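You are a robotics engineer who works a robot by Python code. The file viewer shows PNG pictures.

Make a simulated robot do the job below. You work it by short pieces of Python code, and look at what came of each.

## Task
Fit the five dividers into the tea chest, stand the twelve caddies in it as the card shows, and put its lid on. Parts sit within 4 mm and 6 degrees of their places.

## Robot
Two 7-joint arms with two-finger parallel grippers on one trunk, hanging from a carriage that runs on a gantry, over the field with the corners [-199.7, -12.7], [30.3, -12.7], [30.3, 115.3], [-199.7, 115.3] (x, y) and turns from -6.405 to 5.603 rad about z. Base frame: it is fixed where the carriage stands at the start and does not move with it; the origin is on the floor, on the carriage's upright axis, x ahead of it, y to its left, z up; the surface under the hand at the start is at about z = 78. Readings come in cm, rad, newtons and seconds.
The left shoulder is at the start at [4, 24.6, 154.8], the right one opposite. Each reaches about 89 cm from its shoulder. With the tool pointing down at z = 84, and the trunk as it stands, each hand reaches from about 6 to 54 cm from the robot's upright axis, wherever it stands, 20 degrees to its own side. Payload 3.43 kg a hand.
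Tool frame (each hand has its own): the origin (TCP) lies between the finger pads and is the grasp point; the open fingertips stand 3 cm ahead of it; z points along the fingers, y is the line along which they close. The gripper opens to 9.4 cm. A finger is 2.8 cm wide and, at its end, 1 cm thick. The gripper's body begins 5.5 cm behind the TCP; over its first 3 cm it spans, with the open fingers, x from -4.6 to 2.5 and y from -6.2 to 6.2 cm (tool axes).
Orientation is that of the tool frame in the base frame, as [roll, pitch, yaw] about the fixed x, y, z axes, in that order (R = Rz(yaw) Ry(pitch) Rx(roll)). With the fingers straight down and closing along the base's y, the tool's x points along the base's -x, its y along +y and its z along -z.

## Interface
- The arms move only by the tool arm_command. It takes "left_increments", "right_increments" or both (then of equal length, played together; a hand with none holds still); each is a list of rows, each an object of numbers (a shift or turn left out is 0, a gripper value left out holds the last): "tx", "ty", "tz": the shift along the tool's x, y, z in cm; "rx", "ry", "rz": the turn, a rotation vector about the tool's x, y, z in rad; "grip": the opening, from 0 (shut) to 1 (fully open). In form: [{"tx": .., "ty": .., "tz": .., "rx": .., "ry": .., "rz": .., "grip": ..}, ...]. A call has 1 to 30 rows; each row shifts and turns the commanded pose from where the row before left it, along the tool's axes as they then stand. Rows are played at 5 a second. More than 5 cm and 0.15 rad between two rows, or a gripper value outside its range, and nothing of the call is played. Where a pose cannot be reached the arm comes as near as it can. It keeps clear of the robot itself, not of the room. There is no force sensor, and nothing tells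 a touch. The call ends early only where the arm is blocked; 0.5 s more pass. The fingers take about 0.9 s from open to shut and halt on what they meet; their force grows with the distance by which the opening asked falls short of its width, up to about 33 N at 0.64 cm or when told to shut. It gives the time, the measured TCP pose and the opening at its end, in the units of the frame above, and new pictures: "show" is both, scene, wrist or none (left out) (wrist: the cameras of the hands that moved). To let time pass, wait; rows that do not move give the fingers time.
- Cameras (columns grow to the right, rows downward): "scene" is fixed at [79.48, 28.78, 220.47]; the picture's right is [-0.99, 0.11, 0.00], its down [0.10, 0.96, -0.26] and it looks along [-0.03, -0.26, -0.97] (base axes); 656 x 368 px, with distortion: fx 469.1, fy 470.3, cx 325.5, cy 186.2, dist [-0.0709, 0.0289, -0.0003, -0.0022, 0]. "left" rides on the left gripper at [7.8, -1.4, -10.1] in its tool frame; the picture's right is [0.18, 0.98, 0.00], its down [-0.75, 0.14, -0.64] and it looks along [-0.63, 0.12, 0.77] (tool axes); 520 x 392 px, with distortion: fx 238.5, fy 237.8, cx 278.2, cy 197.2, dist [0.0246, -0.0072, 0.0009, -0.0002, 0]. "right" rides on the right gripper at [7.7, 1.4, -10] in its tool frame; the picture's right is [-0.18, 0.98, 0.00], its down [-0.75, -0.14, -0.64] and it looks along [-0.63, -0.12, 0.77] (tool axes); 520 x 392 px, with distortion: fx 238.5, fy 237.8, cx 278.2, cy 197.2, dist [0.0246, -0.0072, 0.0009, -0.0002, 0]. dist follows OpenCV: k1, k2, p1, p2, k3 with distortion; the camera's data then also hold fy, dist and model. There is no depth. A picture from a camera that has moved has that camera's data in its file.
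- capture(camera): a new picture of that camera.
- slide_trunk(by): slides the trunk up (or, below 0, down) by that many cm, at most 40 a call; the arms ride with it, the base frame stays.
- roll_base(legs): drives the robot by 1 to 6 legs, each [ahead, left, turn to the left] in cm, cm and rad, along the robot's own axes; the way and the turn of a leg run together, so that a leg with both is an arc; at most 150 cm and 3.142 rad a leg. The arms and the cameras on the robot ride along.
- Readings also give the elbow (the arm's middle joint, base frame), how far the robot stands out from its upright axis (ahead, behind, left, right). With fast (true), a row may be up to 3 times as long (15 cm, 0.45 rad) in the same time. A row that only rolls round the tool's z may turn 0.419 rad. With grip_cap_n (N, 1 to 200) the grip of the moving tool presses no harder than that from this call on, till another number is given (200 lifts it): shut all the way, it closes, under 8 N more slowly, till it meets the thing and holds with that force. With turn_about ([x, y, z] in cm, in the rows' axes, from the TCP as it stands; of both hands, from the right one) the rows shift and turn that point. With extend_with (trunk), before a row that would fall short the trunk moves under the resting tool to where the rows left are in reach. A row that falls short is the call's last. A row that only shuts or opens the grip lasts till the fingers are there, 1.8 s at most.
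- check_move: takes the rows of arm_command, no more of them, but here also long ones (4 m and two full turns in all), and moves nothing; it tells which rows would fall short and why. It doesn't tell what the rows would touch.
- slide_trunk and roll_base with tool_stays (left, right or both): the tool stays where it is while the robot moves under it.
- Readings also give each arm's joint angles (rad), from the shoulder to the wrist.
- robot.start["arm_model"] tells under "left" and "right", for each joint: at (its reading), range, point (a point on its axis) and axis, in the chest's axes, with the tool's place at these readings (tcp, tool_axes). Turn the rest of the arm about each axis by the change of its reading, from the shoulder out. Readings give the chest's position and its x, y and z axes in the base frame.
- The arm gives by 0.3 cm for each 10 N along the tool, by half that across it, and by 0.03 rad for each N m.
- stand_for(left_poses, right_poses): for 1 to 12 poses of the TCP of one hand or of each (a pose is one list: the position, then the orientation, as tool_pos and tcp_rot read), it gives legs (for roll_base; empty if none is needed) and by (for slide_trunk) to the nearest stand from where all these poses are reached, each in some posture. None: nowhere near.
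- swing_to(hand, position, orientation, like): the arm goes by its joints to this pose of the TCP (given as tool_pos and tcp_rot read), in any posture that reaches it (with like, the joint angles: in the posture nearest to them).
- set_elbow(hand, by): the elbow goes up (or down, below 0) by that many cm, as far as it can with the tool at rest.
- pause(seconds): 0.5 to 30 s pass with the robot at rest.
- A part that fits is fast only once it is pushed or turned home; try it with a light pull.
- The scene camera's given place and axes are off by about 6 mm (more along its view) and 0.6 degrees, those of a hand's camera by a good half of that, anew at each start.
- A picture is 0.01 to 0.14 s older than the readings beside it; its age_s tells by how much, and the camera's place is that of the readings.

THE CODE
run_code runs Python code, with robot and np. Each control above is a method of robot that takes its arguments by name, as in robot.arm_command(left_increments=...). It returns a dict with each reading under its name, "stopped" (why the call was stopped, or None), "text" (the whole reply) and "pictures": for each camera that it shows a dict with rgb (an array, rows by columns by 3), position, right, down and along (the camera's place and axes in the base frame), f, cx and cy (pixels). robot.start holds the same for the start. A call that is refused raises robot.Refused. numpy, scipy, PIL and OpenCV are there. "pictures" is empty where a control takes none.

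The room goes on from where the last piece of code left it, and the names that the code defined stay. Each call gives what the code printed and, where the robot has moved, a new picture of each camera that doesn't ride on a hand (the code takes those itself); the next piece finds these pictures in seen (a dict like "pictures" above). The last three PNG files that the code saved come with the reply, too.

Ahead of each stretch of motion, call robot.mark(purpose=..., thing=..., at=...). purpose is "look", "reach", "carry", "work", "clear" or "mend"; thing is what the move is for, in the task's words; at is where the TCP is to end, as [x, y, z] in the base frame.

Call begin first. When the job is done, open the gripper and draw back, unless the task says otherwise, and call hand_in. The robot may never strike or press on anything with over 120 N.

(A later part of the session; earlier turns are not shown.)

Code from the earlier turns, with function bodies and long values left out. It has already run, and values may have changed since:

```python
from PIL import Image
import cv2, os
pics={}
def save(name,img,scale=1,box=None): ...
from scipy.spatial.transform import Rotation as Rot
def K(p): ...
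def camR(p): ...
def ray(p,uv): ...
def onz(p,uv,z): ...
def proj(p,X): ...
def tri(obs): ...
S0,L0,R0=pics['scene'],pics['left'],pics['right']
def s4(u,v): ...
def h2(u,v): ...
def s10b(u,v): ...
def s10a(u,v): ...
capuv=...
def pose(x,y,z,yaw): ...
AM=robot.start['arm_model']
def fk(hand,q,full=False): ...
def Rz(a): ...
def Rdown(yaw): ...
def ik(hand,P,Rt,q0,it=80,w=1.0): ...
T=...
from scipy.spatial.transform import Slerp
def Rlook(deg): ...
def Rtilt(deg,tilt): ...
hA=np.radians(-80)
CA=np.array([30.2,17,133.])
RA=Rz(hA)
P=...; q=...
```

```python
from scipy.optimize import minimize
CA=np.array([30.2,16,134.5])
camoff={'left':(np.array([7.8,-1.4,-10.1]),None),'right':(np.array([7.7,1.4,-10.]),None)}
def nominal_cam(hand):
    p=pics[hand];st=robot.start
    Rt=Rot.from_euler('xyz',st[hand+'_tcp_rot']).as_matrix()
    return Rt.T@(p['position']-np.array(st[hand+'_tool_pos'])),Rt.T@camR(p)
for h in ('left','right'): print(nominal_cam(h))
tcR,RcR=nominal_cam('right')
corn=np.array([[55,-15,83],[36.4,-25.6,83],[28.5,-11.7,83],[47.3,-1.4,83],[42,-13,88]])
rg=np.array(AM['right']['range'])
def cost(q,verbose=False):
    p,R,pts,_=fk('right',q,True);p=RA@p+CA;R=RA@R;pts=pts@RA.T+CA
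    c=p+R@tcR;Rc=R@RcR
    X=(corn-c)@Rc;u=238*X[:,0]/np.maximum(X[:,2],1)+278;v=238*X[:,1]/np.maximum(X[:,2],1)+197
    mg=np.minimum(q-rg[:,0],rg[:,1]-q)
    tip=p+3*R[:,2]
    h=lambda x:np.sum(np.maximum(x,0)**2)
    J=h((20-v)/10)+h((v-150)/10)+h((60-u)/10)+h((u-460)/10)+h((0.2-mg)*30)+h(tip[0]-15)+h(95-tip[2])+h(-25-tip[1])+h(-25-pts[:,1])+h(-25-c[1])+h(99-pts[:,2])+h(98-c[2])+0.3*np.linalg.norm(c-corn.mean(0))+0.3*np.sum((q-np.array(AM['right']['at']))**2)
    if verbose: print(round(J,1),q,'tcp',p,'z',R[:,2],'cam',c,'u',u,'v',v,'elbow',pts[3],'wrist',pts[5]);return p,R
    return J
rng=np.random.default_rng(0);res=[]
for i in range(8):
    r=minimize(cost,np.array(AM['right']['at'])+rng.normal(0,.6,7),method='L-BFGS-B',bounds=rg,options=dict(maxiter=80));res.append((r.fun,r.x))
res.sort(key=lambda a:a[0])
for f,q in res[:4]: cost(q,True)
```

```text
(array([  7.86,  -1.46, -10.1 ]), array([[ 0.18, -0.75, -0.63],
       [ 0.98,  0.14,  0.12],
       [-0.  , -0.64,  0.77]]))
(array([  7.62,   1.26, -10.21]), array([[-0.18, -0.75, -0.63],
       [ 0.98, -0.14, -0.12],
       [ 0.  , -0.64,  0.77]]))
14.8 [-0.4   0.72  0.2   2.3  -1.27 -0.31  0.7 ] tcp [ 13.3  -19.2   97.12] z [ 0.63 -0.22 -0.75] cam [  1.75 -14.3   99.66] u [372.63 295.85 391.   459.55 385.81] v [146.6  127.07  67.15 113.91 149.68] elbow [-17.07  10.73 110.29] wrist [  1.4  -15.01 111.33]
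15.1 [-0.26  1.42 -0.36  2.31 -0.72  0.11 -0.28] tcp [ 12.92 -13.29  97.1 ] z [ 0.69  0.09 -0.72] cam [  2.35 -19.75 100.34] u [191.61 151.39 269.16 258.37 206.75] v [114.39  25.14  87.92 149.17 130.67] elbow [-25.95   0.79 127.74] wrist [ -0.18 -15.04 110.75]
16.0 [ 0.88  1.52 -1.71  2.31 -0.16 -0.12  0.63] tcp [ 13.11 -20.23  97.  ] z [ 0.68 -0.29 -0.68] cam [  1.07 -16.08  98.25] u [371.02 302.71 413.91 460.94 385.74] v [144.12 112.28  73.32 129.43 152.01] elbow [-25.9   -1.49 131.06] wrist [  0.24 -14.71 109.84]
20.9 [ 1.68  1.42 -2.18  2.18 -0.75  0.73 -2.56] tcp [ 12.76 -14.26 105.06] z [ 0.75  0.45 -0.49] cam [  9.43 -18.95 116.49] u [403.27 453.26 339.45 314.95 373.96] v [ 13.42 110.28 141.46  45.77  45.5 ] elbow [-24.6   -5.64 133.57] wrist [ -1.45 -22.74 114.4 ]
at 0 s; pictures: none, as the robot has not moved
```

```python
cost0=cost
def cost(q,verbose=False):
    if verbose: return cost0(q,True)
    pts=fk('right',q,True)[2]
    return cost0(q)+np.sum(np.maximum(-31-pts[:,1],0)**2)
res=[]
for i in range(10):
    r=minimize(cost,np.array([0,0,0,2.1,-1,-.8,0])+rng.normal(0,.4,7),method='L-BFGS-B',bounds=rg,options=dict(maxiter=100));res.append((r.fun,r.x))
res.sort(key=lambda a:a[0])
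for f,q in res[:5]: print(f);cost(q,True)
```

```text
36.395974039709174
27.8 [-0.99 -0.22  0.55  2.36 -1.13  0.15 -0.97] tcp [15.07 -8.61 99.22] z [ 0.69 -0.69 -0.23] cam [ 3.27 -4.62 96.28] u [394.92 344.96 439.57 465.75 382.8 ] v [119.88  26.39  48.29 161.34 125.74] elbow [  7.94  34.79 113.85] wrist [  2.    4.5 103.5]
36.39597403985332
27.8 [-0.99 -0.22  0.55  2.36 -1.13  0.15 -0.97] tcp [15.07 -8.61 99.22] z [ 0.69 -0.69 -0.23] cam [ 3.27 -4.62 96.28] u [394.92 344.96 439.57 465.75 382.8 ] v [119.88  26.39  48.29 161.34 125.74] elbow [  7.94  34.79 113.85] wrist [  2.    4.5 103.5]
36.39597403991995
27.8 [-0.99 -0.22  0.55  2.36 -1.13  0.15 -0.97] tcp [15.07 -8.61 99.22] z [ 0.69 -0.69 -0.23] cam [ 3.27 -4.62 96.28] u [394.92 344.96 439.57 465.75 382.8 ] v [119.88  26.39  48.29 161.34 125.74] elbow [  7.94  34.79 113.85] wrist [  2.    4.5 103.5]
36.39597404861796
27.8 [-0.99 -0.22  0.55  2.36 -1.13  0.15 -0.97] tcp [15.07 -8.61 99.22] z [ 0.69 -0.69 -0.23] cam [ 3.27 -4.62 96.28] u [394.92 344.97 439.57 465.75 382.8 ] v [119.88  26.39  48.29 161.34 125.73] elbow [  7.94  34.79 113.85] wrist [  2.    4.5 103.5]
55.14552578167534
45.2 [-0.97 -0.22  0.58  2.44 -1.27 -0.2   0.16] tcp [15.21 -5.72 95.65] z [ 0.67 -0.53 -0.53] cam [ 6.66  3.77 94.78] u [383.12 273.53 303.46 466.12 365.14] v [75.48 97.73 43.43 18.6  98.06] elbow [  7.76  34.54 113.52] wrist [  2.57   4.26 105.73]
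at 0 s; pictures: none, as the robot has not moved
```

```python
import json,pickle
state=dict(robot.start)
def meas(hand,r=None):
    r=r or state
    return np.array(r[hand+'_tool_pos'],float),Rot.from_euler('xyz',r[hand+'_tcp_rot']).as_matrix()
cmd={h:meas(h) for h in('left','right')}
def plan(start,way,vmax=4.0,wmax=0.12,ramp=2.0,N=None):
    """way: list of dict(p,R=None,r=fillet,v=speed on the stretch to it,g=grip set on that stretch)"""
    P=[np.array(start[0],float)]+[np.array(w['p'],float) for w in way]
    n=len(P);L=[np.linalg.norm(P[i+1]-P[i])+1e-6 for i in range(n-1)];S=np.r_[0,np.cumsum(L)]
    ss=np.unique(np.concatenate([np.linspace(S[i],S[i+1],200) for i in range(n-1)]))
    X=np.array([np.interp(ss,S,[p[k] for p in P]) for k in range(3)]).T
    for i in range(1,n-1):
        r=min(way[i-1].get('r',2.0),L[i-1]*.95,L[i]*.95)
        if r<=0: continue
        d0=(P[i]-P[i-1])/L[i-1];d1=(P[i+1]-P[i])/L[i];m=np.abs(ss-S[i])<r
        X[m]+=np.outer((r-np.abs(ss[m]-S[i]))**2/(4*r),d1-d0)
    ks=[0];kR=[start[1]]
    for i,w in enumerate(way):
        if w.get('R') is not None: ks.append(S[i+1]);kR.append(w['R'])
    if ks[-1]<S[-1]: ks.append(S[-1]);kR.append(kR[-1])
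    sl=Slerp(ks,Rot.from_matrix(np.array(kR)));RR=sl(np.clip(ss,0,ks[-1]))
    seg=np.clip(np.searchsorted(S,(ss[1:]+ss[:-1])/2)-1,0,n-2)
    v=np.array([way[j].get('v',vmax) for j in seg])
    du=np.maximum(np.linalg.norm(np.diff(X,axis=0),axis=1)/v,(RR[:-1].inv()*RR[1:]).magnitude()/wmax)+1e-9
    U=np.r_[0,np.cumsum(du)];tot=U[-1]
    rp=min(ramp,max(tot,.5))
    if N is None: N=max(1,int(np.ceil(tot+rp)))
    t=np.linspace(0,N,N*50+1);vel=np.minimum(1,np.minimum(t,N-t)/rp+1e-6);c=np.r_[0,np.cumsum((vel[1:]+vel[:-1])/2)];c=c/c[-1]*tot
    sk=np.interp(c[50::50],U,ss);out=[]
    for s in sk:
        j=int(np.clip(np.searchsorted(S,s)-1,0,n-2));g=None
        for jj in range(j+1):
            if way[jj].get('g') is not None: g=way[jj]['g']
        out.append((np.array([np.interp(s,ss,X[:,k]) for k in range(3)]),sl(min(s,ks[-1])).as_matrix(),g))
    return out
def torows(start,traj):
    p,R=start;rows=[]
    for P,Rn,g in traj:
        d=R.T@(P-p);w=Rot.from_matrix(R.T@Rn).as_rotvec()
        row=dict(tx=float(d[0]),ty=float(d[1]),tz=float(d[2]),rx=float(w[0]),ry=float(w[1]),rz=float(w[2]))
        if g is not None: row['grip']=float(np.clip(g/9.4,0,1))
        rows.append(row);p,R=P,Rn
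    return rows
def lookang(R): return np.degrees(np.arctan2(-R[1,0],-R[0,0]))%360
def report(r,hand='left'):
    p,R=meas(hand,r);e=Rot.from_matrix(R@cmd[hand][1].T).as_rotvec()
    print('t',r['t'],'stop',r['stopped'],'p',p,'look %.2f'%lookang(R),'err',p-cmd[hand][0],'rot(deg)',np.degrees(e),'open',r[hand+'_opening'],'q',np.array(r[hand+'_joint angles']),'chest',r['chest position'])
LOG=[]
def go(way,hand='left',check=True,dry=False,kw={},**k):
    global state
    tr=plan(cmd[hand],way,**k);rows=torows(cmd[hand],tr)
    if check or dry:
        c=robot.check_move(**{hand+'_increments':rows[:30]})
        if dry: print(len(rows),c['text']);return c
    for i in range(0,len(rows),30):
        r=robot.arm_command(**{hand+'_increments':rows[i:i+30]},**kw);state=r
        last=tr[min(i+30,len(rows))-1];cmd[hand]=(last[0],last[1])
        if r['stopped']: print(r['text']);break
    report(r,hand);return r
C0=np.array([-0.07,-0.06,154.85])
def toStart(P,R): return RA.T@(np.array(P)-CA)+C0,RA.T@R
PL,RL=toStart((97,-24.8,92.5),Rlook(180));print(PL)
PR=np.array([30,-29,118.]);RR_=Rtilt(0,25)
trL=plan(cmd['left'],[dict(p=PL,R=RL,g=1.7)]);trR=plan(cmd['right'],[dict(p=PR,R=RR_)],N=len(trL))
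rowsL,rowsR=torows(cmd['left'],trL),torows(cmd['right'],trR)
print(len(rowsL));c=robot.check_move(left_increments=rowsL,right_increments=rowsR);print(c)
# sweep of both hands on the base's arc
th=np.radians(-80);V=np.array([[np.sin(th)/th,-(1-np.cos(th))/th],[(1-np.cos(th))/th,np.sin(th)/th]]);leg=np.linalg.solve(V,[30.2,16.1]);print(leg)
for f in np.linspace(.1,1,10):
    t=th*f;Vf=np.array([[np.sin(t)/t,-(1-np.cos(t))/t],[(1-np.cos(t))/t,np.sin(t)/t]]);b=np.r_[Vf@leg*f,0]
    print(b,Rz(t)@PL+b,Rz(t)@PR+b)
```

```text
[ 51.71  58.64 112.85]
17
{'stopped': None, 'text': "left hand would fall short: row 4, 5, 6, 7, 8, 9, 10, 11, 12, 13, 14, 15, 16, 17 (row 4: the arm would meet the robot's body; short by 2.8 cm and 0.122 rad; another posture of the arm reaches the last pose; with extend_with the robot looks for a place from which the rows are in reach)", 'left hand would fall short': "row 4, 5, 6, 7, 8, 9, 10, 11, 12, 13, 14, 15, 16, 17 (row 4: the arm would meet the robot's body; short by 2.8 cm and 0.122 rad; another posture of the arm reaches the last pose; with extend_with the robot looks for a place from which the rows are in reach)", 'pictures': {}}
[13.89 34.48]
[1.62 3.34 0.  ] [ 60.99  54.21 112.85] [ 27.3  -29.55 118.  ]
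[3.7  6.42 0.  ] [ 69.57  48.54 112.85] [ 24.54 -29.72 118.  ]
[6.18 9.18 0.  ] [ 77.27  41.72 112.85] [ 21.79 -29.51 118.  ]
[ 9.02 11.57  0.  ] [ 83.95  33.9  112.85] [ 19.1  -28.92 118.  ]
[12.17 13.55  0.  ] [ 89.48  25.23 112.85] [ 16.51 -27.95 118.  ]
[15.56 15.06  0.  ] [ 93.74  15.87 112.85] [ 14.08 -26.64 118.  ]
[19.13 16.09  0.  ] [ 96.66   6.01 112.85] [ 11.86 -25.   118.  ]
[22.81 16.61  0.  ] [ 98.18  -4.16 112.85] [  9.89 -23.07 118.  ]
[26.52 16.61  0.  ] [ 98.27 -14.45 112.85] [  8.21 -20.88 118.  ]
[30.2 16.1  0. ] [ 96.93 -24.64 112.85] [  6.85 -18.48 118.  ]
at 0 s; pictures: scene
```

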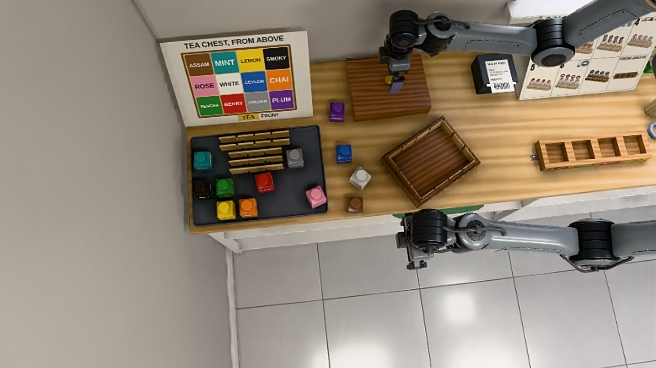

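```python
def chk(way,hand='left',start=None,**k):
    st=start or cmd[hand]
    tr=plan(st,way,**k);rows=torows(st,tr)
    c=robot.check_move(**{hand+'_increments':rows[:30]});return len(rows),c['text']
p0,R0_=cmd['left']
print('shift',chk([dict(p=PL)]))
print('turn-',chk([dict(p=p0+[0,0,.01],R=Rlook(-100))]))
print('turn+',chk([dict(p=p0+[0,0,.01],R=Rlook(80))]))
print('both+',chk([dict(p=PL,R=Rlook(80))]))
for dz in(-3,-6,-10):
    print(dz,'turn-',chk([dict(p=p0+[0,0,dz]),dict(p=p0+[0,0,dz-.01],R=Rlook(-100))]))
    print(dz,'turn+',chk([dict(p=p0+[0,0,dz]),dict(p=p0+[0,0,dz-.01],R=Rlook(100))]))
```

```text
shift (13, "left hand would fall short: row 5, 6, 7, 8, 9, 10, 11, 12, 13 (row 5: the arm would meet the robot's body; short by 2.0 cm and 0.0 rad; another posture of the arm reaches the last pose; with extend_with the robot looks for a place from which the rows are in reach)")
turn- (17, "left hand would fall short: row 6, 7, 8, 9, 10, 11, 12, 13, 14, 15, 16 (row 6: the arm would meet the robot's body; short by 0.0 cm and 0.052 rad; another posture of the arm reaches the last pose; with extend_with the robot looks for a place from which the rows are in reach)")
turn+ (14, 'every row is in reach')
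both+ (14, 'every row is in reach')
-3 turn- (17, 'every row is in reach')
-3 turn+ (17, 'every row is in reach')
-6 turn- (17, 'every row is in reach')
-6 turn+ (17, 'every row is in reach')
-10 turn- (17, 'every row is in reach')
-10 turn+ (17, 'every row is in reach')
at 0 s; pictures: scene
```

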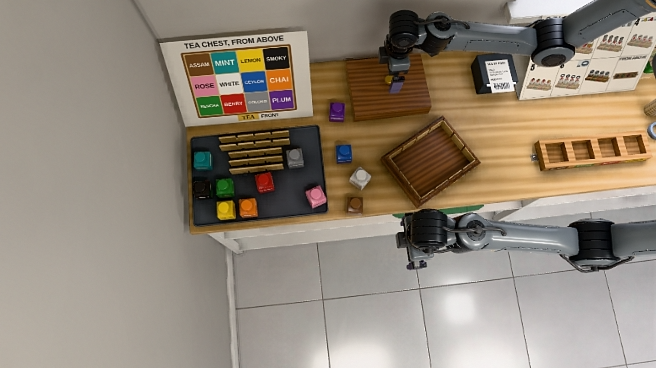

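```python
import re
def chkposes(poses,hand='left'):
    rows=torows(cmd[hand],[(np.array(p,float),R,None) for p,R in poses])
    c=robot.check_move(**{hand+'_increments':rows});t=c['text']
    m=re.search(r'\(row (\d+): ([^;]*);',t)
    return (int(m.group(1)),m.group(2)) if m else None
base=np.array([45,24.6,98.])
zs=np.arange(100,119.1,1.0);q6s=[];q=AM['left']['at']
for z in zs:
    q,e,mg,_=ik('left',np.array([45,24.6,z])-C0,Rlook(0),q,w=0);q6s.append(q[5])
print(np.array(q6s),q)
for l in range(-165,170,15):
    pre=[(base,Rlook(0)),(base,Rlook(l/2)),(base,Rlook(l))]
    r=chkposes(pre+[((45,24.6,z),Rlook(l)) for z in zs])
    print(l,r,None if r is None else (zs[r[0]-4],round(q6s[r[0]-4],2)))
```

```text
[-1.6  -1.62 -1.65 -1.68 -1.71 -1.74 -1.76 -1.79 -1.82 -1.84 -1.87 -1.9  -1.93 -1.95 -1.98 -2.01 -2.01 -2.01 -2.01 -2.01] [ 0.16 -0.    0.    1.96 -0.   -2.01  0.  ]
-165 None None
-150 None None
-135 None None
-120 None None
-105 None None
-90 None None
-75 None None
-60 None None
-45 (13, "the arm would meet the robot's body") (np.float64(109.0), np.float64(-1.84))
-30 (10, "the arm would meet the robot's body") (np.float64(106.0), np.float64(-1.76))
-15 (11, "the arm would meet the robot's body") (np.float64(107.0), np.float64(-1.79))
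0 (13, "the arm would meet the robot's body") (np.float64(109.0), np.float64(-1.84))
15 (18, "the arm would meet the robot's body") (np.float64(114.0), np.float64(-1.98))
30 (20, 'joint 6 at its end (1 is at the shoulder)') (np.float64(116.0), np.float64(-2.01))
45 (20, 'joint 6 at its end (1 is at the shoulder)') (np.float64(116.0), np.float64(-2.01))
60 (20, 'joint 6 at its end (1 is at the shoulder)') (np.float64(116.0), np.float64(-2.01))
75 (20, 'joint 6 at its end (1 is at the shoulder)') (np.float64(116.0), np.float64(-2.01))
90 (20, 'joint 6 at its end (1 is at the shoulder)') (np.float64(116.0), np.float64(-2.01))
105 (20, 'joint 6 at its end (1 is at the shoulder)') (np.float64(116.0), np.float64(-2.01))
120 (20, 'joint 6 at its end (1 is at the shoulder)') (np.float64(116.0), np.float64(-2.01))
135 (20, 'joint 6 at its end (1 is at the shoulder)') (np.float64(116.0), np.float64(-2.01))
150 (20, 'joint 6 at its end (1 is at the shoulder)') (np.float64(116.0), np.float64(-2.01))
165 (20, 'joint 6 at its end (1 is at the shoulder)') (np.float64(116.0), np.float64(-2.01))
at 0 s; pictures: scene
```

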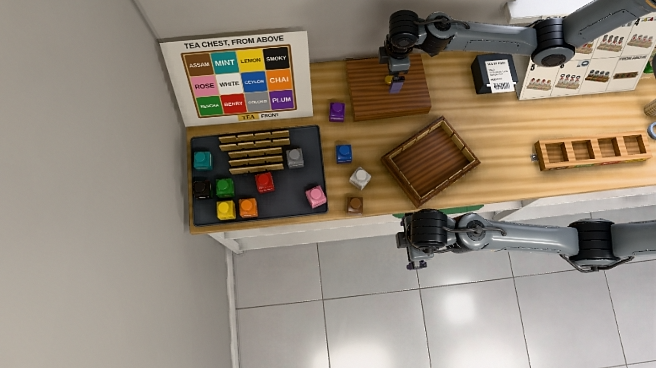

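```python
VIEWS=[]
def snap(cam='left',tag='',show=None,scale=2):
    r=robot.capture(camera=cam);p=r['pictures'][cam];p=dict(p);p['cam']=cam;p['tag']=tag
    if cam!='scene':
        p['cmd']=(cmd[cam][0].copy(),cmd[cam][1].copy());p['meas']=meas(cam,r if cam+'_tool_pos' in r else state);p['q']=np.array(state[cam+'_joint angles']);p['open']=state[cam+'_opening']
    VIEWS.append(p)
    if show: save(show,p['rgb'],scale)
    print('view',len(VIEWS)-1,cam,tag);return p
snap('scene','start');snap('left','start');snap('right','start')
PL,RL=toStart((91,-22,93.5),Rlook(0))
PR=np.array([29,-27,117.5]);RR_=Rtilt(0,15)
trL=plan(cmd['left'],[dict(p=PL,R=RL)]);trR=plan(cmd['right'],[dict(p=PR,R=RR_)],N=len(trL))
rowsL,rowsR=torows(cmd['left'],trL),torows(cmd['right'],trR)
c=robot.check_move(left_increments=rowsL,right_increments=rowsR);print(c['text'])
if c['text'].startswith('every'):
    robot.mark(purpose='reach',thing='long divider',at=[96.4,-24.8,84])
    state=robot.arm_command(left_increments=rowsL,right_increments=rowsR)
    cmd['left']=(PL,RL);cmd['right']=(PR,RR_);report(state);report(state,'right');print(state['text'])
    snap('right','tucked','r.png')
```

```text
view 0 scene start
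view 1 left start
view 2 right start
right hand would fall short: row 4, 5, 6, 7, 8, 9, 10, 11, 12, 13, 14 (row 4: the arm would meet the robot's body; short by 2.3 cm and 0.017 rad; another posture of the arm reaches the last pose; with extend_with the robot looks for a place from which the rows are in reach)
at 0 s; pictures: scene
```

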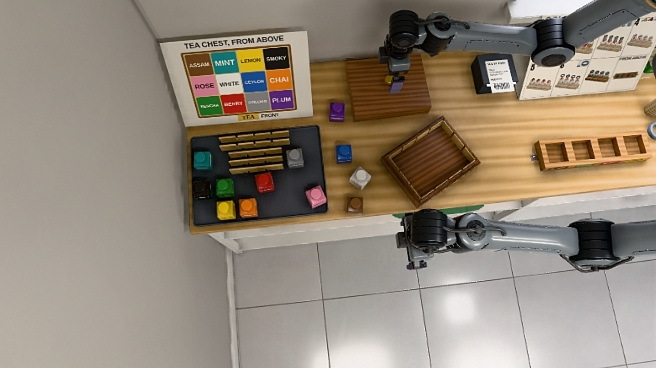

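```python
PR=np.array([25,-28,115.]);RR_=Rlook(-35)
trR=plan(cmd['right'],[dict(p=(44,-31,108.5),R=Rlook(-30),r=6),dict(p=PR,R=RR_)],N=len(trL))
rowsL,rowsR=torows(cmd['left'],trL),torows(cmd['right'],trR)
c=robot.check_move(left_increments=rowsL,right_increments=rowsR);print(c['text'])
if c['text'].startswith('every'):
    robot.mark(purpose='reach',thing='long divider',at=[96.4,-24.8,84])
    state=robot.arm_command(left_increments=rowsL,right_increments=rowsR)
    cmd['left']=(PL,RL);cmd['right']=(PR,RR_);report(state);report(state,'right');print(state['text'])
    snap('right','tucked','r.png')
```

```text
every row is in reach
t 3.3 stop None p [ 47.81  53.13 113.62] look 80.36 err [-0.1  -0.09 -0.23] rot(deg) [-0.15 -0.18  0.36] open 9.38 q [ 0.35  0.28  0.4   1.42  0.39 -1.87  0.55] chest [-0.08, -0.04, 154.85]
t 3.3 stop None p [ 25.19 -28.27 115.15] look 324.84 err [ 0.19 -0.27  0.15] rot(deg) [-0.23  0.02 -0.16] open 9.4 q [-0.49  0.05  0.06  2.44  0.18 -1.96  0.41] chest [-0.08, -0.04, 154.85]
t: 3.3
left_tool_pos: [47.81, 53.13, 113.62]
left_tcp_rot: [-3.138, -0.002, -1.739]
left_opening: 9.38
left_joint angles: [0.346, 0.284, 0.4, 1.424, 0.393, -1.874, 0.552]
left_elbow: [17.48, 35.48, 125.21]
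right_tool_pos: [25.19, -28.27, 115.15]
right_tcp_rot: [-3.138, 0.002, 2.528]
right_opening: 9.4
right_joint angles: [-0.494, 0.052, 0.058, 2.445, 0.185, -1.96, 0.414]
right_elbow: [-9.45, -26.67, 123.63]
left joints allow a turn about the tool's z of: [0.349, -2.967]
right joints allow a turn about the tool's z of: [2.618, 0.0]
trunk travel left (down, up): [-78.1, 0.0]
robot x, y, heading: [-0.07, -0.08, -0.002]
stands out: [54.2, 15.9, 58.7, 34.2]
chest position: [-0.08, -0.04, 154.85]
chest axes: [[1.0, 0.0, 0.0], [0.0, 1.0, 0.0], [0.0, 0.0, 1.0]]
view 3 right tucked
at 3 s; pictures: scene, r.png
```

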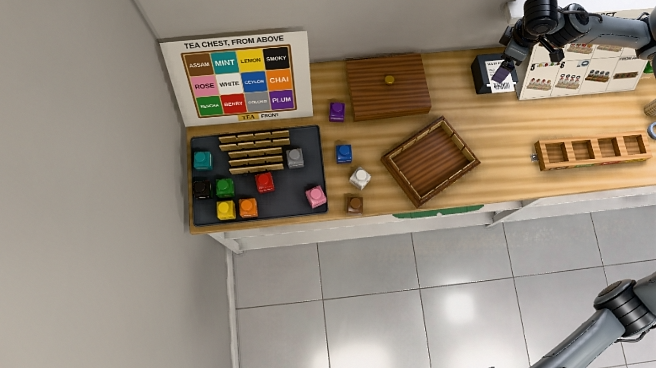

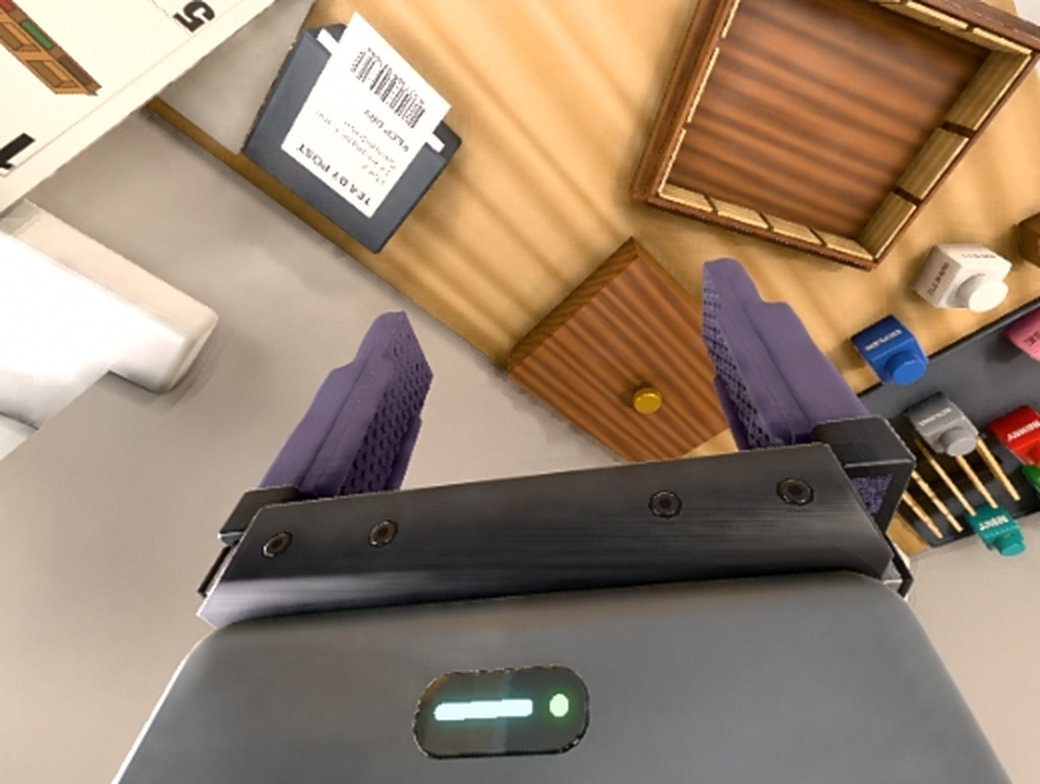

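```python
def basepose(r):
    x,y,h=r['robot x, y, heading'];return np.array([x,y,r['chest position'][2]]),h
def ride(fn,**k):
    global state
    b0,h0=basepose(state);r=fn(**k);state=r;b1,h1=basepose(r)
    for hd in cmd:
        if k.get('tool_stays') in (hd,'both'): continue
        p,R=cmd[hd];cmd[hd]=(Rz(h1-h0)@(p-b0)+b1,Rz(h1-h0)@R)
    print(r['text']);report(r);return r
snap('scene','lid free')
robot.mark(purpose='reach',thing='long divider',at=[96.4,-24.8,84])
r=ride(robot.roll_base,legs=[[13.8,34.4,float(th)]])
snap('left','high over tray','l.png');snap('right','high','r.png')
```

```text
view 4 scene lid free
t: 7.2
left_tool_pos: [90.58, -21.42, 113.75]
left_tcp_rot: [-3.139, -0.003, -3.139]
left_opening: 9.38
left_joint angles: [0.346, 0.284, 0.4, 1.424, 0.391, -1.874, 0.552]
left_elbow: [67.99, 5.23, 125.35]
right_tool_pos: [6.61, -13.39, 115.14]
right_tcp_rot: [-3.139, 0.001, 1.133]
right_opening: 9.4
right_joint angles: [-0.494, 0.052, 0.058, 2.447, 0.185, -1.962, 0.415]
right_elbow: [2.49, 20.78, 123.5]
trunk travel left (down, up): [-78.1, 0.0]
robot x, y, heading: [29.89, 16.29, -1.4]
stands out: [54.2, 15.9, 58.6, 34.1]
chest position: [30.07, 16.44, 154.69]
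chest axes: [[0.1734, -0.9848, 0.0], [0.9848, 0.1734, -0.0002], [0.0001, 0.0, 1.0]]
cut short: leg 1
t 7.2 stop None p [ 90.58 -21.42 113.75] look 0.15 err [-0.06  0.39  0.06] rot(deg) [-0.15  0.17  0.25] open 9.38 q [ 0.35  0.28  0.4   1.42  0.39 -1.87  0.55] chest [30.07, 16.44, 154.69]
view 5 left high over tray
view 6 right high
at 7 s; pictures: scene, l.png, r.png
```

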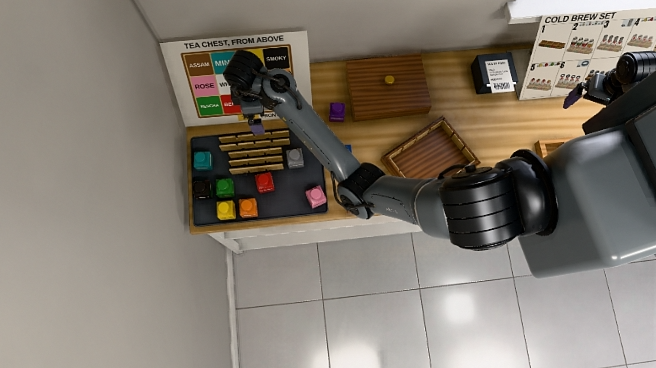

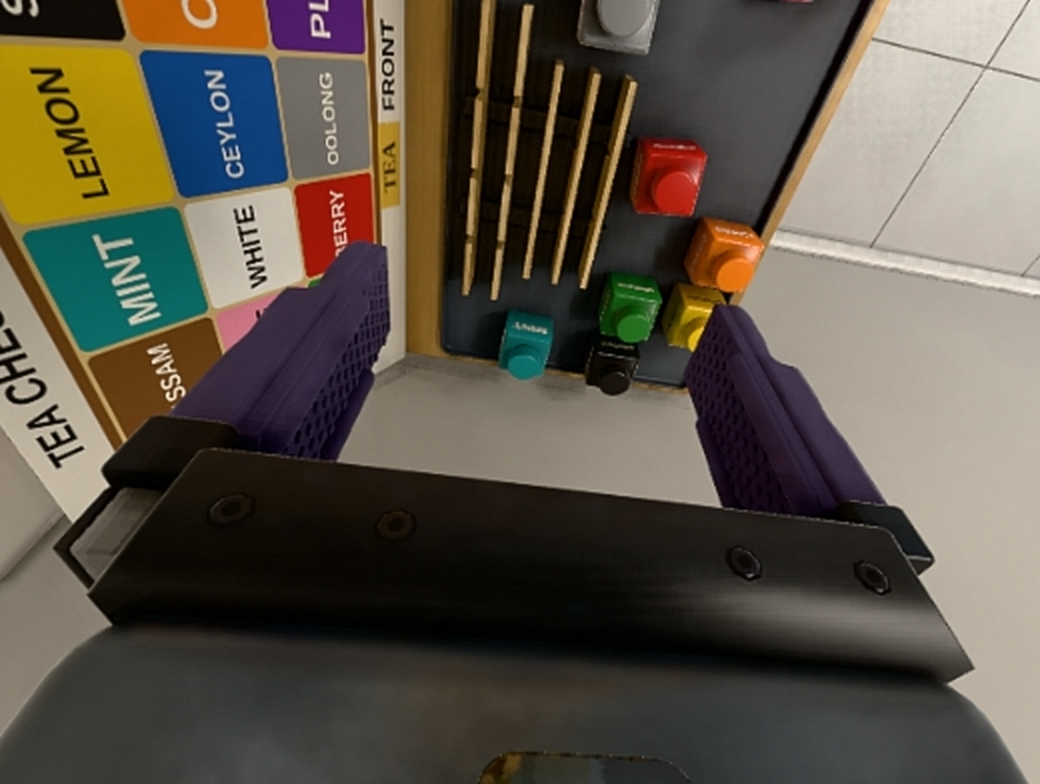

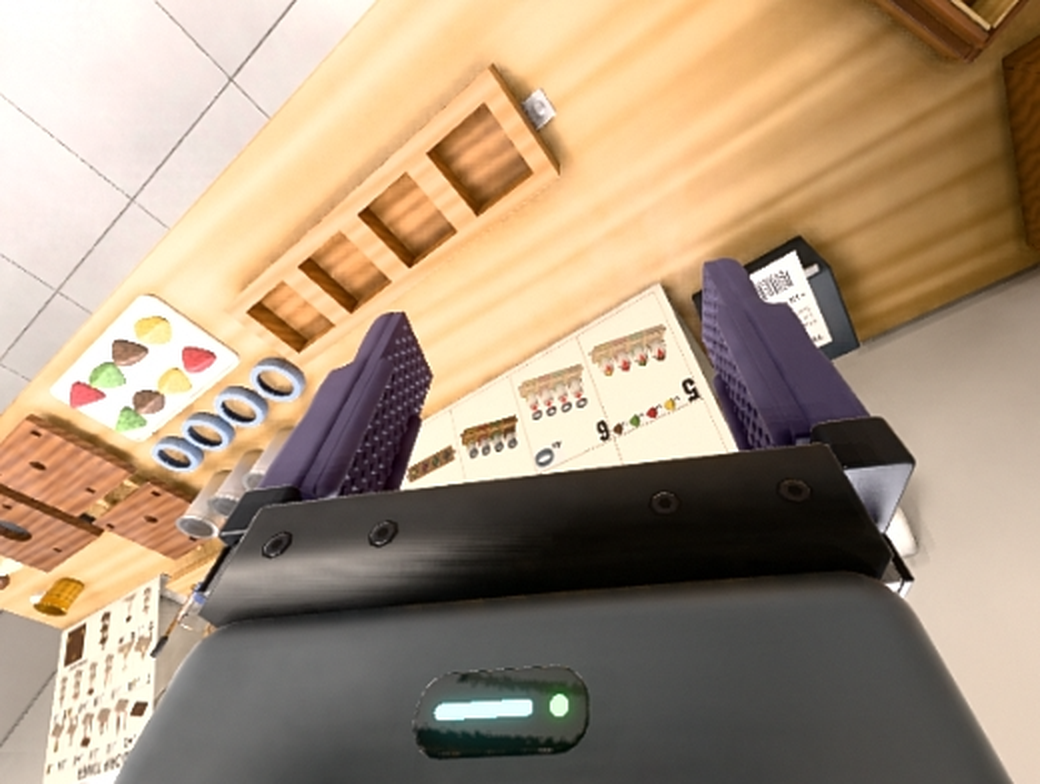

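```python
print(tri([(VIEWS[6],h2(492,65)),(VIEWS[4],h2(1083,317))]),tri([(VIEWS[6],h2(562,170)),(VIEWS[4],h2(1076,281))]))
X,_=tri([(VIEWS[6],h2(492,65)),(VIEWS[4],h2(1083,317))])
def basepose(r):
    ax=np.array(r['chest axes']);return np.array(r['chest position']),np.arctan2(ax[0,1],ax[0,0])
cmd={h:meas(h) for h in cmd}
if X[2]<87:
    r=ride(robot.slide_trunk,by=-20.0)
    snap('left','low over tray','l.png')
```

```text
(array([ 5.84, -8.84, 82.26]), [1.67, 1.67]) (array([  4.26, -17.52,  77.81]), [0.12, 0.12])
t: 10.3
left_tool_pos: [90.78, -21.41, 93.77]
left_tcp_rot: [-3.139, -0.001, -3.139]
left_opening: 9.38
left_joint angles: [0.346, 0.284, 0.396, 1.424, 0.4, -1.874, 0.545]
left_elbow: [67.74, 5.28, 105.56]
right_tool_pos: [6.72, -13.22, 95.25]
right_tcp_rot: [-3.139, 0.001, 1.133]
right_opening: 9.4
right_joint angles: [-0.494, 0.054, 0.056, 2.447, 0.187, -1.962, 0.415]
right_elbow: [2.26, 21.08, 103.68]
trunk travel left (down, up): [-58.1, 20.0]
robot x, y, heading: [29.91, 16.28, -1.4]
stands out: [54.2, 15.9, 58.7, 34.1]
chest position: [30.05, 16.39, 134.92]
chest axes: [[0.1731, -0.9849, 0.0], [0.9849, 0.1731, 0.0], [0.0, 0.0, 1.0]]
t 10.3 stop None p [ 90.78 -21.41  93.77] look 0.15 err [ 0.23  0.08 -0.21] rot(deg) [ 0.   -0.11  0.02] open 9.38 q [ 0.35  0.28  0.4   1.42  0.4  -1.87  0.55] chest [30.05, 16.39, 134.92]
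view 7 left low over tray
at 10 s; pictures: scene, l.png
```

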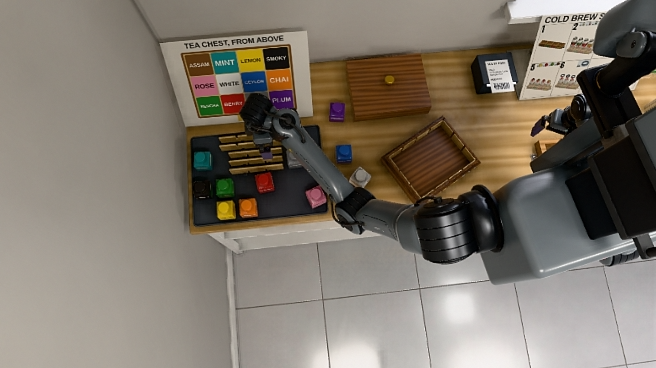

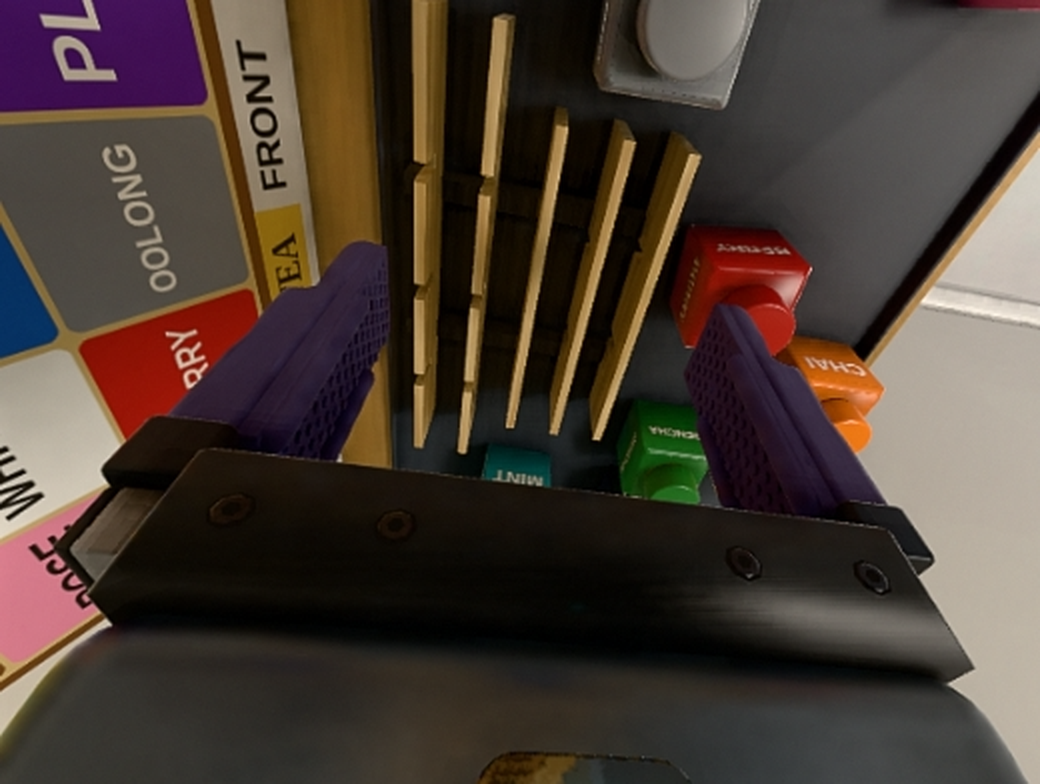

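```python
from PIL import ImageDraw
def zoom(p,box,scale,name,pts=None,lines=None,gain=1.0,gamma=1.0,tick=10):
    img=p['rgb'].astype(np.float32)/255
    img=np.clip(img*gain,0,1)**gamma
    x0,y0,x1,y1=[int(b) for b in box]
    M=np.array([[1/scale,0,x0+.5/scale-.5],[0,1/scale,y0+.5/scale-.5]])
    big=cv2.warpAffine(img,M,(int((x1-x0)*scale),int((y1-y0)*scale)),flags=cv2.INTER_CUBIC|cv2.WARP_INVERSE_MAP)
    im=Image.fromarray((np.clip(big,0,1)*255).astype(np.uint8));d=ImageDraw.Draw(im)
    f=lambda u,v:((u+.5-x0)*scale-.5,(v+.5-y0)*scale-.5)
    for u in range((x0//tick+1)*tick,x1,tick):
        a=f(u,y0)[0];d.line([(a,0),(a,8)],fill=(0,255,0));d.text((a+2,8),str(u),fill=(0,255,0))
    for v in range((y0//tick+1)*tick,y1,tick):
        a=f(x0,v)[1];d.line([(0,a),(8,a)],fill=(0,255,0));d.text((10,a-5),str(v),fill=(0,255,0))
    for ln in (lines or []):
        col=(0,255,255)
        if isinstance(ln,tuple): ln,col=ln
        d.line([f(*q) for q in ln],fill=col)
    for q in (pts if pts is not None else []):
        a,b=f(*q);d.ellipse([a-2,b-2,a+2,b+2],outline=(255,0,255))
    if name: im.save(name)
    return im
def uz(box,scale): return lambda u,v:((u+.5)/scale-.5+box[0],(v+.5)/scale-.5+box[1])
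zoom(VIEWS[7],(190,0,390,240),5,'a.png',gamma=.7);zoom(VIEWS[5],(215,0,345,165),7,'b.png',gamma=.7)
```

```text
at 10 s; pictures: a.png, b.png
```

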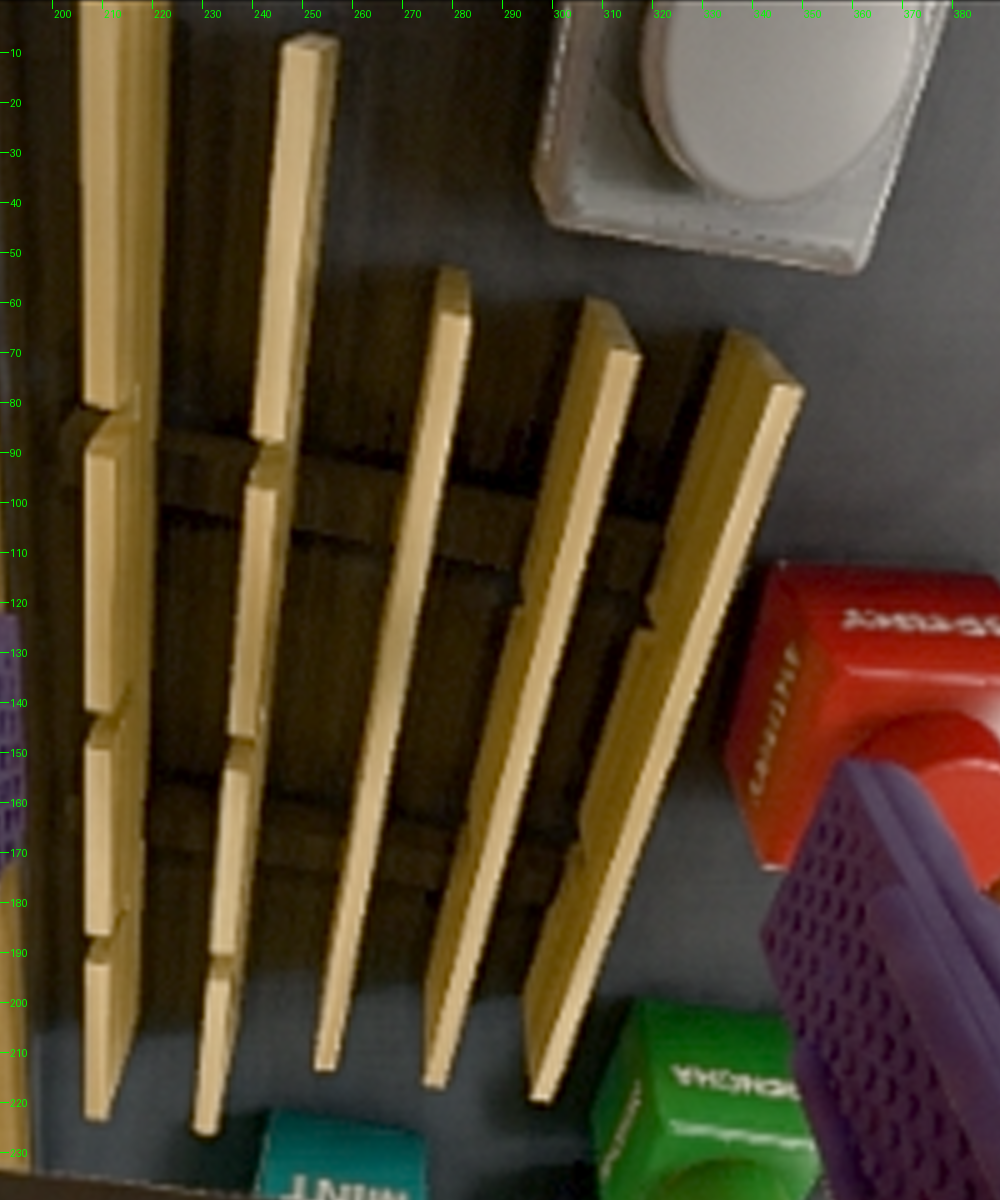

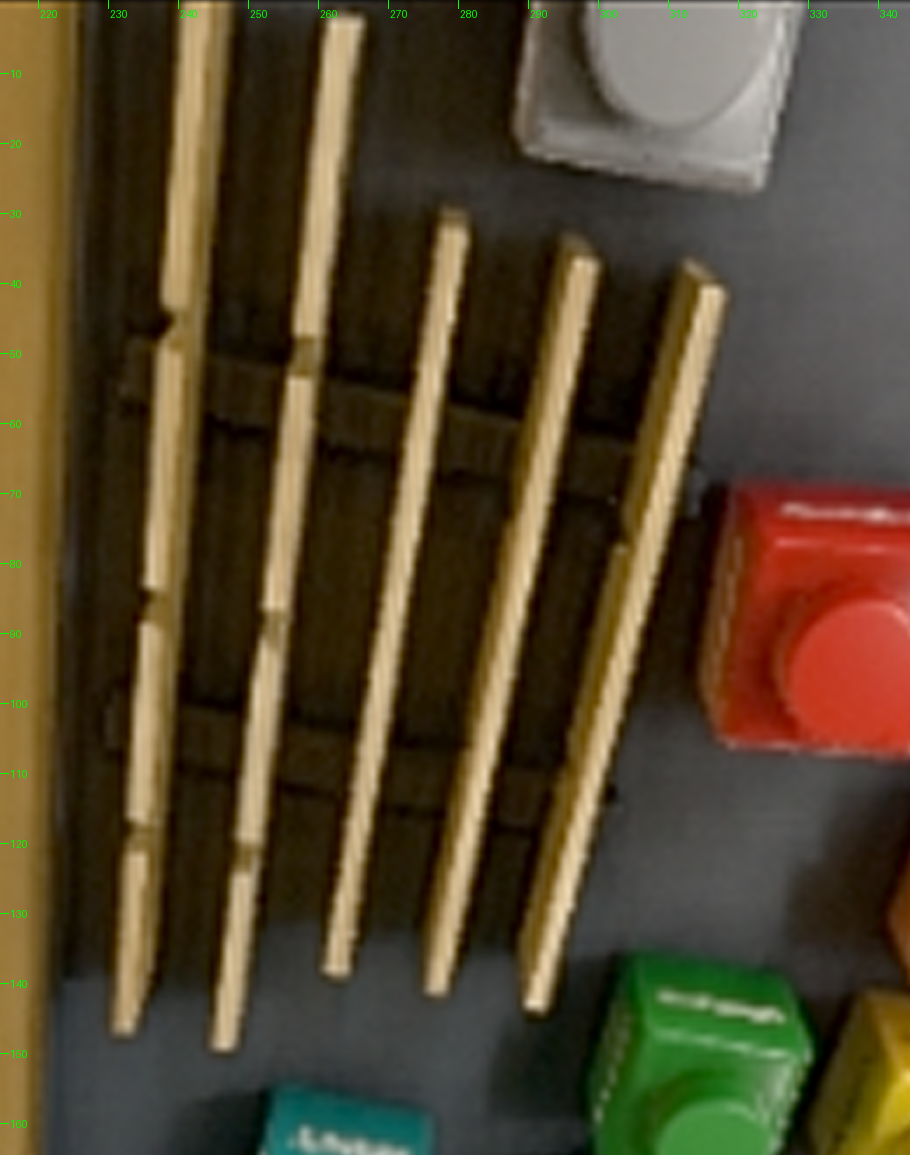

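```python
A=uz((190,0),5);B=uz((215,0),7)
obsD={'L1far':((97,1119),(125,1033)),'L2far':((205,1134),(223,1050)),'S1far':((326,1070),(336,977)),'S2far':((434,1086),(437,995)),'S3far':((540,1101),(536,1011)),
'L2near':((301,46),(339,19)),'S1near':((455,315),(453,225)),'S2near':((626,351),(583,257)),'S3near':((787,386),(710,287)),
'L2s1a':((268,441),(308,337)),'L2s1b':((260,485),(302,375)),'L2s2a':((242,736),(275,610)),'L2s2b':((236,769),(270,645)),'L2s3a':((223,953),(249,841)),'L2s3b':((217,979),(243,870)),
'L1s1a':((98,406),(176,308)),'L1s1b':((101,454),(171,348)),'L1s2a':((99,711),(155,589)),'L1s2b':((98,747),(151,624)),'L1s3a':((98,935),(141,824)),'L1s3b':((97,962),(136,852))}
D={}
for k,(a,b) in obsD.items():
    D[k],e=tri([(VIEWS[7],A(*a)),(VIEWS[5],B(*b))]);print(k,D[k],e,onz(VIEWS[7],A(*a),82.3))
print('S3 bottom near', [onz(VIEWS[7],A(741,329),z) for z in (78.3,78.8,79.3)])
print('width',np.linalg.norm(onz(VIEWS[7],A(440,314),82.3)-onz(VIEWS[7],A(471,317),82.3)))
print(VIEWS[7]['position'],VIEWS[5]['position'])
```

```text
L1far [105.94 -27.41  82.9 ] [0.07, 0.07] [106.61 -27.47  82.3 ]
L2far [105.89 -24.73  82.99] [0.09, 0.09] [106.66 -24.7   82.3 ]
S1far [103.23 -22.01  82.85] [0.1, 0.1] [103.76 -21.89  82.3 ]
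S2far [103.17 -19.33  82.96] [0.08, 0.08] [103.8  -19.14  82.3 ]
S3far [103.06 -16.68  83.08] [0.06, 0.06] [103.81 -16.39  82.3 ]
L2near [ 84.09 -25.07  78.84] [0.05, 0.05] [ 83.97 -24.73  82.3 ]
S1near [ 86.5  -22.13  84.24] [0.09, 0.09] [ 86.82 -21.96  82.3 ]
S2near [ 86.45 -19.6   84.61] [0.08, 0.08] [ 86.81 -19.14  82.3 ]
S3near [ 86.5  -17.03  84.32] [0.05, 0.05] [ 86.82 -16.4   82.3 ]
L2s1a [ 89.12 -24.73  82.73] [0.07, 0.07] [ 89.27 -24.71  82.3 ]
L2s1b [ 89.78 -24.77  82.96] [0.05, 0.05] [ 90.01 -24.78  82.3 ]
L2s2a [ 94.44 -24.72  83.11] [0.09, 0.09] [ 94.9 -24.7  82.3]
L2s2b [ 95.23 -24.76  83.02] [0.07, 0.07] [ 95.67 -24.76  82.3 ]
L2s3a [ 99.96 -24.7   82.97] [0.08, 0.08] [100.51 -24.67  82.3 ]
L2s3b [100.73 -24.77  82.97] [0.08, 0.08] [101.32 -24.76  82.3 ]
L1s1a [ 89.19 -27.53  82.46] [0.05, 0.05] [ 89.26 -27.53  82.3 ]
L1s1b [ 89.96 -27.55  82.32] [0.09, 0.09] [ 90.02 -27.48  82.3 ]
L1s2a [ 94.65 -27.49  82.68] [0.08, 0.08] [ 94.89 -27.5   82.3 ]
L1s2b [ 95.41 -27.5   82.73] [0.09, 0.09] [ 95.7  -27.51  82.3 ]
L1s3a [100.13 -27.43  82.77] [0.05, 0.05] [100.53 -27.49  82.3 ]
L1s3b [100.85 -27.47  82.83] [0.08, 0.08] [101.33 -27.5   82.3 ]
S3 bottom near [array([ 86.76, -16.42,  78.3 ]), array([ 86.68, -16.55,  78.8 ]), array([ 86.61, -16.68,  79.3 ])]
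width 0.4952486172376811
[ 82.97 -22.84 103.84] [ 82.98 -22.97 123.7 ]
at 10 s; pictures: none, as the robot has not moved
```

```python
CH=[np.array([30.07,16.44,134.75]),np.array([30.05,16.39,134.92])];HD=[np.arctan2(-.9848,.1734),np.arctan2(-.9849,.1731)]
def fkworld(q,C=None,h=None):
    C=np.mean(CH,0) if C is None else C;h=np.mean(HD) if h is None else h
    p,R=fk('left',q);return Rz(h)@p+C,Rz(h)@R
def report(r,hand='left'):
    p,R=meas(hand,r);e=Rot.from_matrix(R@cmd[hand][1].T).as_rotvec()
    pf,Rf=fkworld(r['left_joint angles'])
    print('t',r['t'],'stop',r['stopped'],'p',p,'look %.2f'%lookang(R),'err',p-cmd[hand][0],'fkerr',pf-cmd['left'][0],'rot',np.degrees(e),'fkrot',np.degrees(Rot.from_matrix(Rf@cmd['left'][1].T).as_rotvec()),'open',r[hand+'_opening'],'q',np.array(r[hand+'_joint angles']),'chest',r['chest position'])
    LOG.append(dict(r=dict((k,v) for k,v in r.items() if k!='pictures'),cmd=(cmd['left'][0].copy(),cmd['left'][1].copy())))
report(state)
cmd['left']=((meas('left')[0]+fkworld(state['left_joint angles'])[0]+np.array([90.58,-21.42,93.75]))/3,meas('left')[1])
def go(way,hand='left',dry=False,kw={},force=False,**k):
    global state
    tr=plan(cmd[hand],way,**k);rows=torows(cmd[hand],tr)
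    c=robot.check_move(**{hand+'_increments':rows[:30]})
    if dry or (not c['text'].startswith('every') and not force):
        print(len(rows),'rows:',c['text'])
        if dry: return c
        raise RuntimeError('not in reach')
    for i in range(0,len(rows),30):
        r=robot.arm_command(**{hand+'_increments':rows[i:i+30]},**kw);state=r
        last=tr[min(i+30,len(rows))-1];cmd[hand]=(last[0],last[1])
        if r['stopped']: print(r['text']);break
    report(r,hand);return r
robot.mark(purpose='reach',thing='long divider',at=[95.05,-24.75,84])
r=go([dict(p=(95.05,-24.75,87.3),R=Rlook(0),g=1.5)],vmax=2.5)
p=snap('left','above L2','l.png')
```

```text
t 10.3 stop None p [ 90.78 -21.41  93.77] look 0.15 err [ 0.23  0.08 -0.21] fkerr [ 0.08 -0.04 -0.21] rot [ 0.   -0.11  0.02] fkrot [-0.12 -0.1  -0.01] open 9.38 q [ 0.35  0.28  0.4   1.42  0.4  -1.87  0.55] chest [30.05, 16.39, 134.92]
t 12.1 stop None p [ 95.01 -24.81  87.3 ] look 0.03 err [-0.04 -0.06  0.  ] fkerr [-0.07 -0.01  0.01] rot [0.15 0.06 0.03] fkrot [0.04 0.07 0.1 ] open 1.52 q [ 0.53  0.3   0.46  0.98  0.34 -1.59  0.52] chest [30.04, 16.4, 134.91]
view 8 left above L2
at 12 s; pictures: scene, l.png
```

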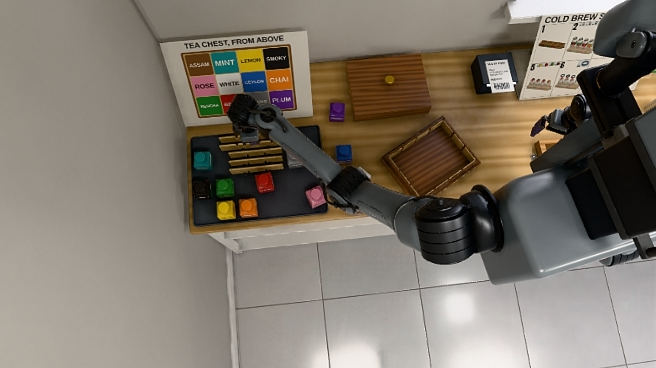

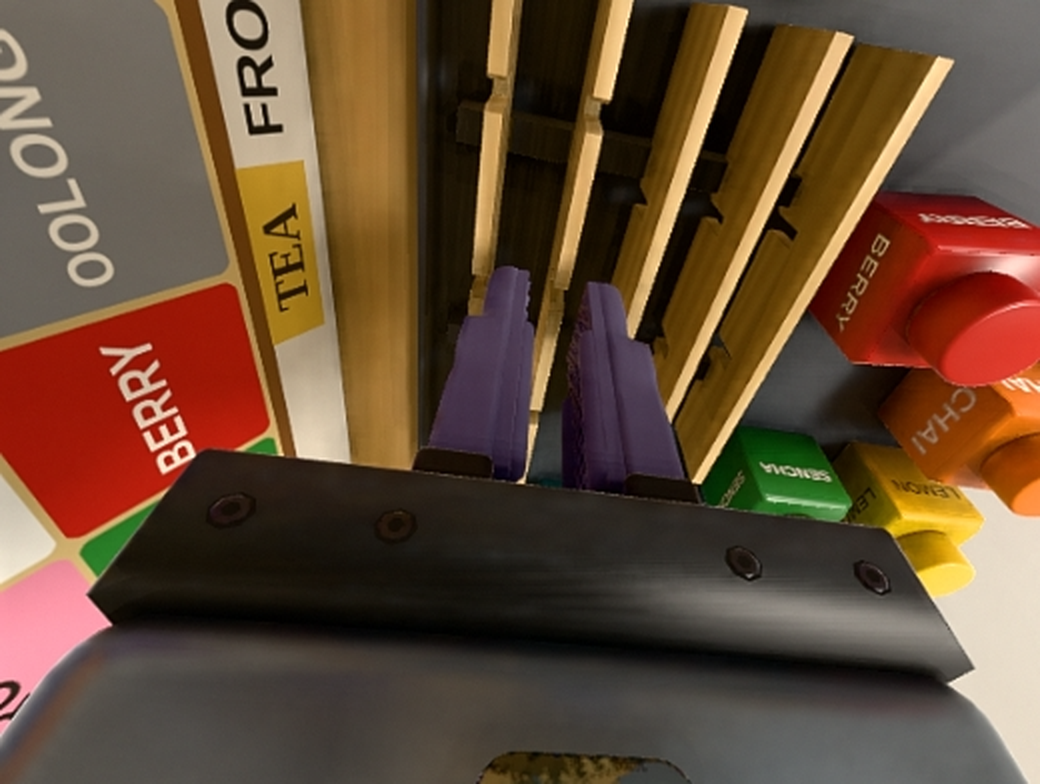

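```python
zoom(VIEWS[8],(220,110,340,250),8,'a.png',gamma=.7);zoom(VIEWS[1],(120,105,220,235),8,'b.png',gamma=.7);zoom(VIEWS[1],(325,135,425,265),8,'c.png',gamma=.7)
for i in (1,5,7,8):
    p=VIEWS[i];P,R=p['meas'];print(R.T@(p['position']-P),np.round(Rot.from_matrix(R.T@camR(p)).as_rotvec(),4).tolist())
```

```text
[  7.86  -1.46 -10.1 ] [-0.5806, -0.4816, 1.3258]
[ 7.63 -1.56 -9.92] [-0.582, -0.4823, 1.3232]
[  7.82  -1.44 -10.06] [-0.579, -0.4802, 1.3243]
[  7.81  -1.46 -10.19] [-0.5799, -0.4828, 1.3245]
at 12 s; pictures: a.png, b.png, c.png
```

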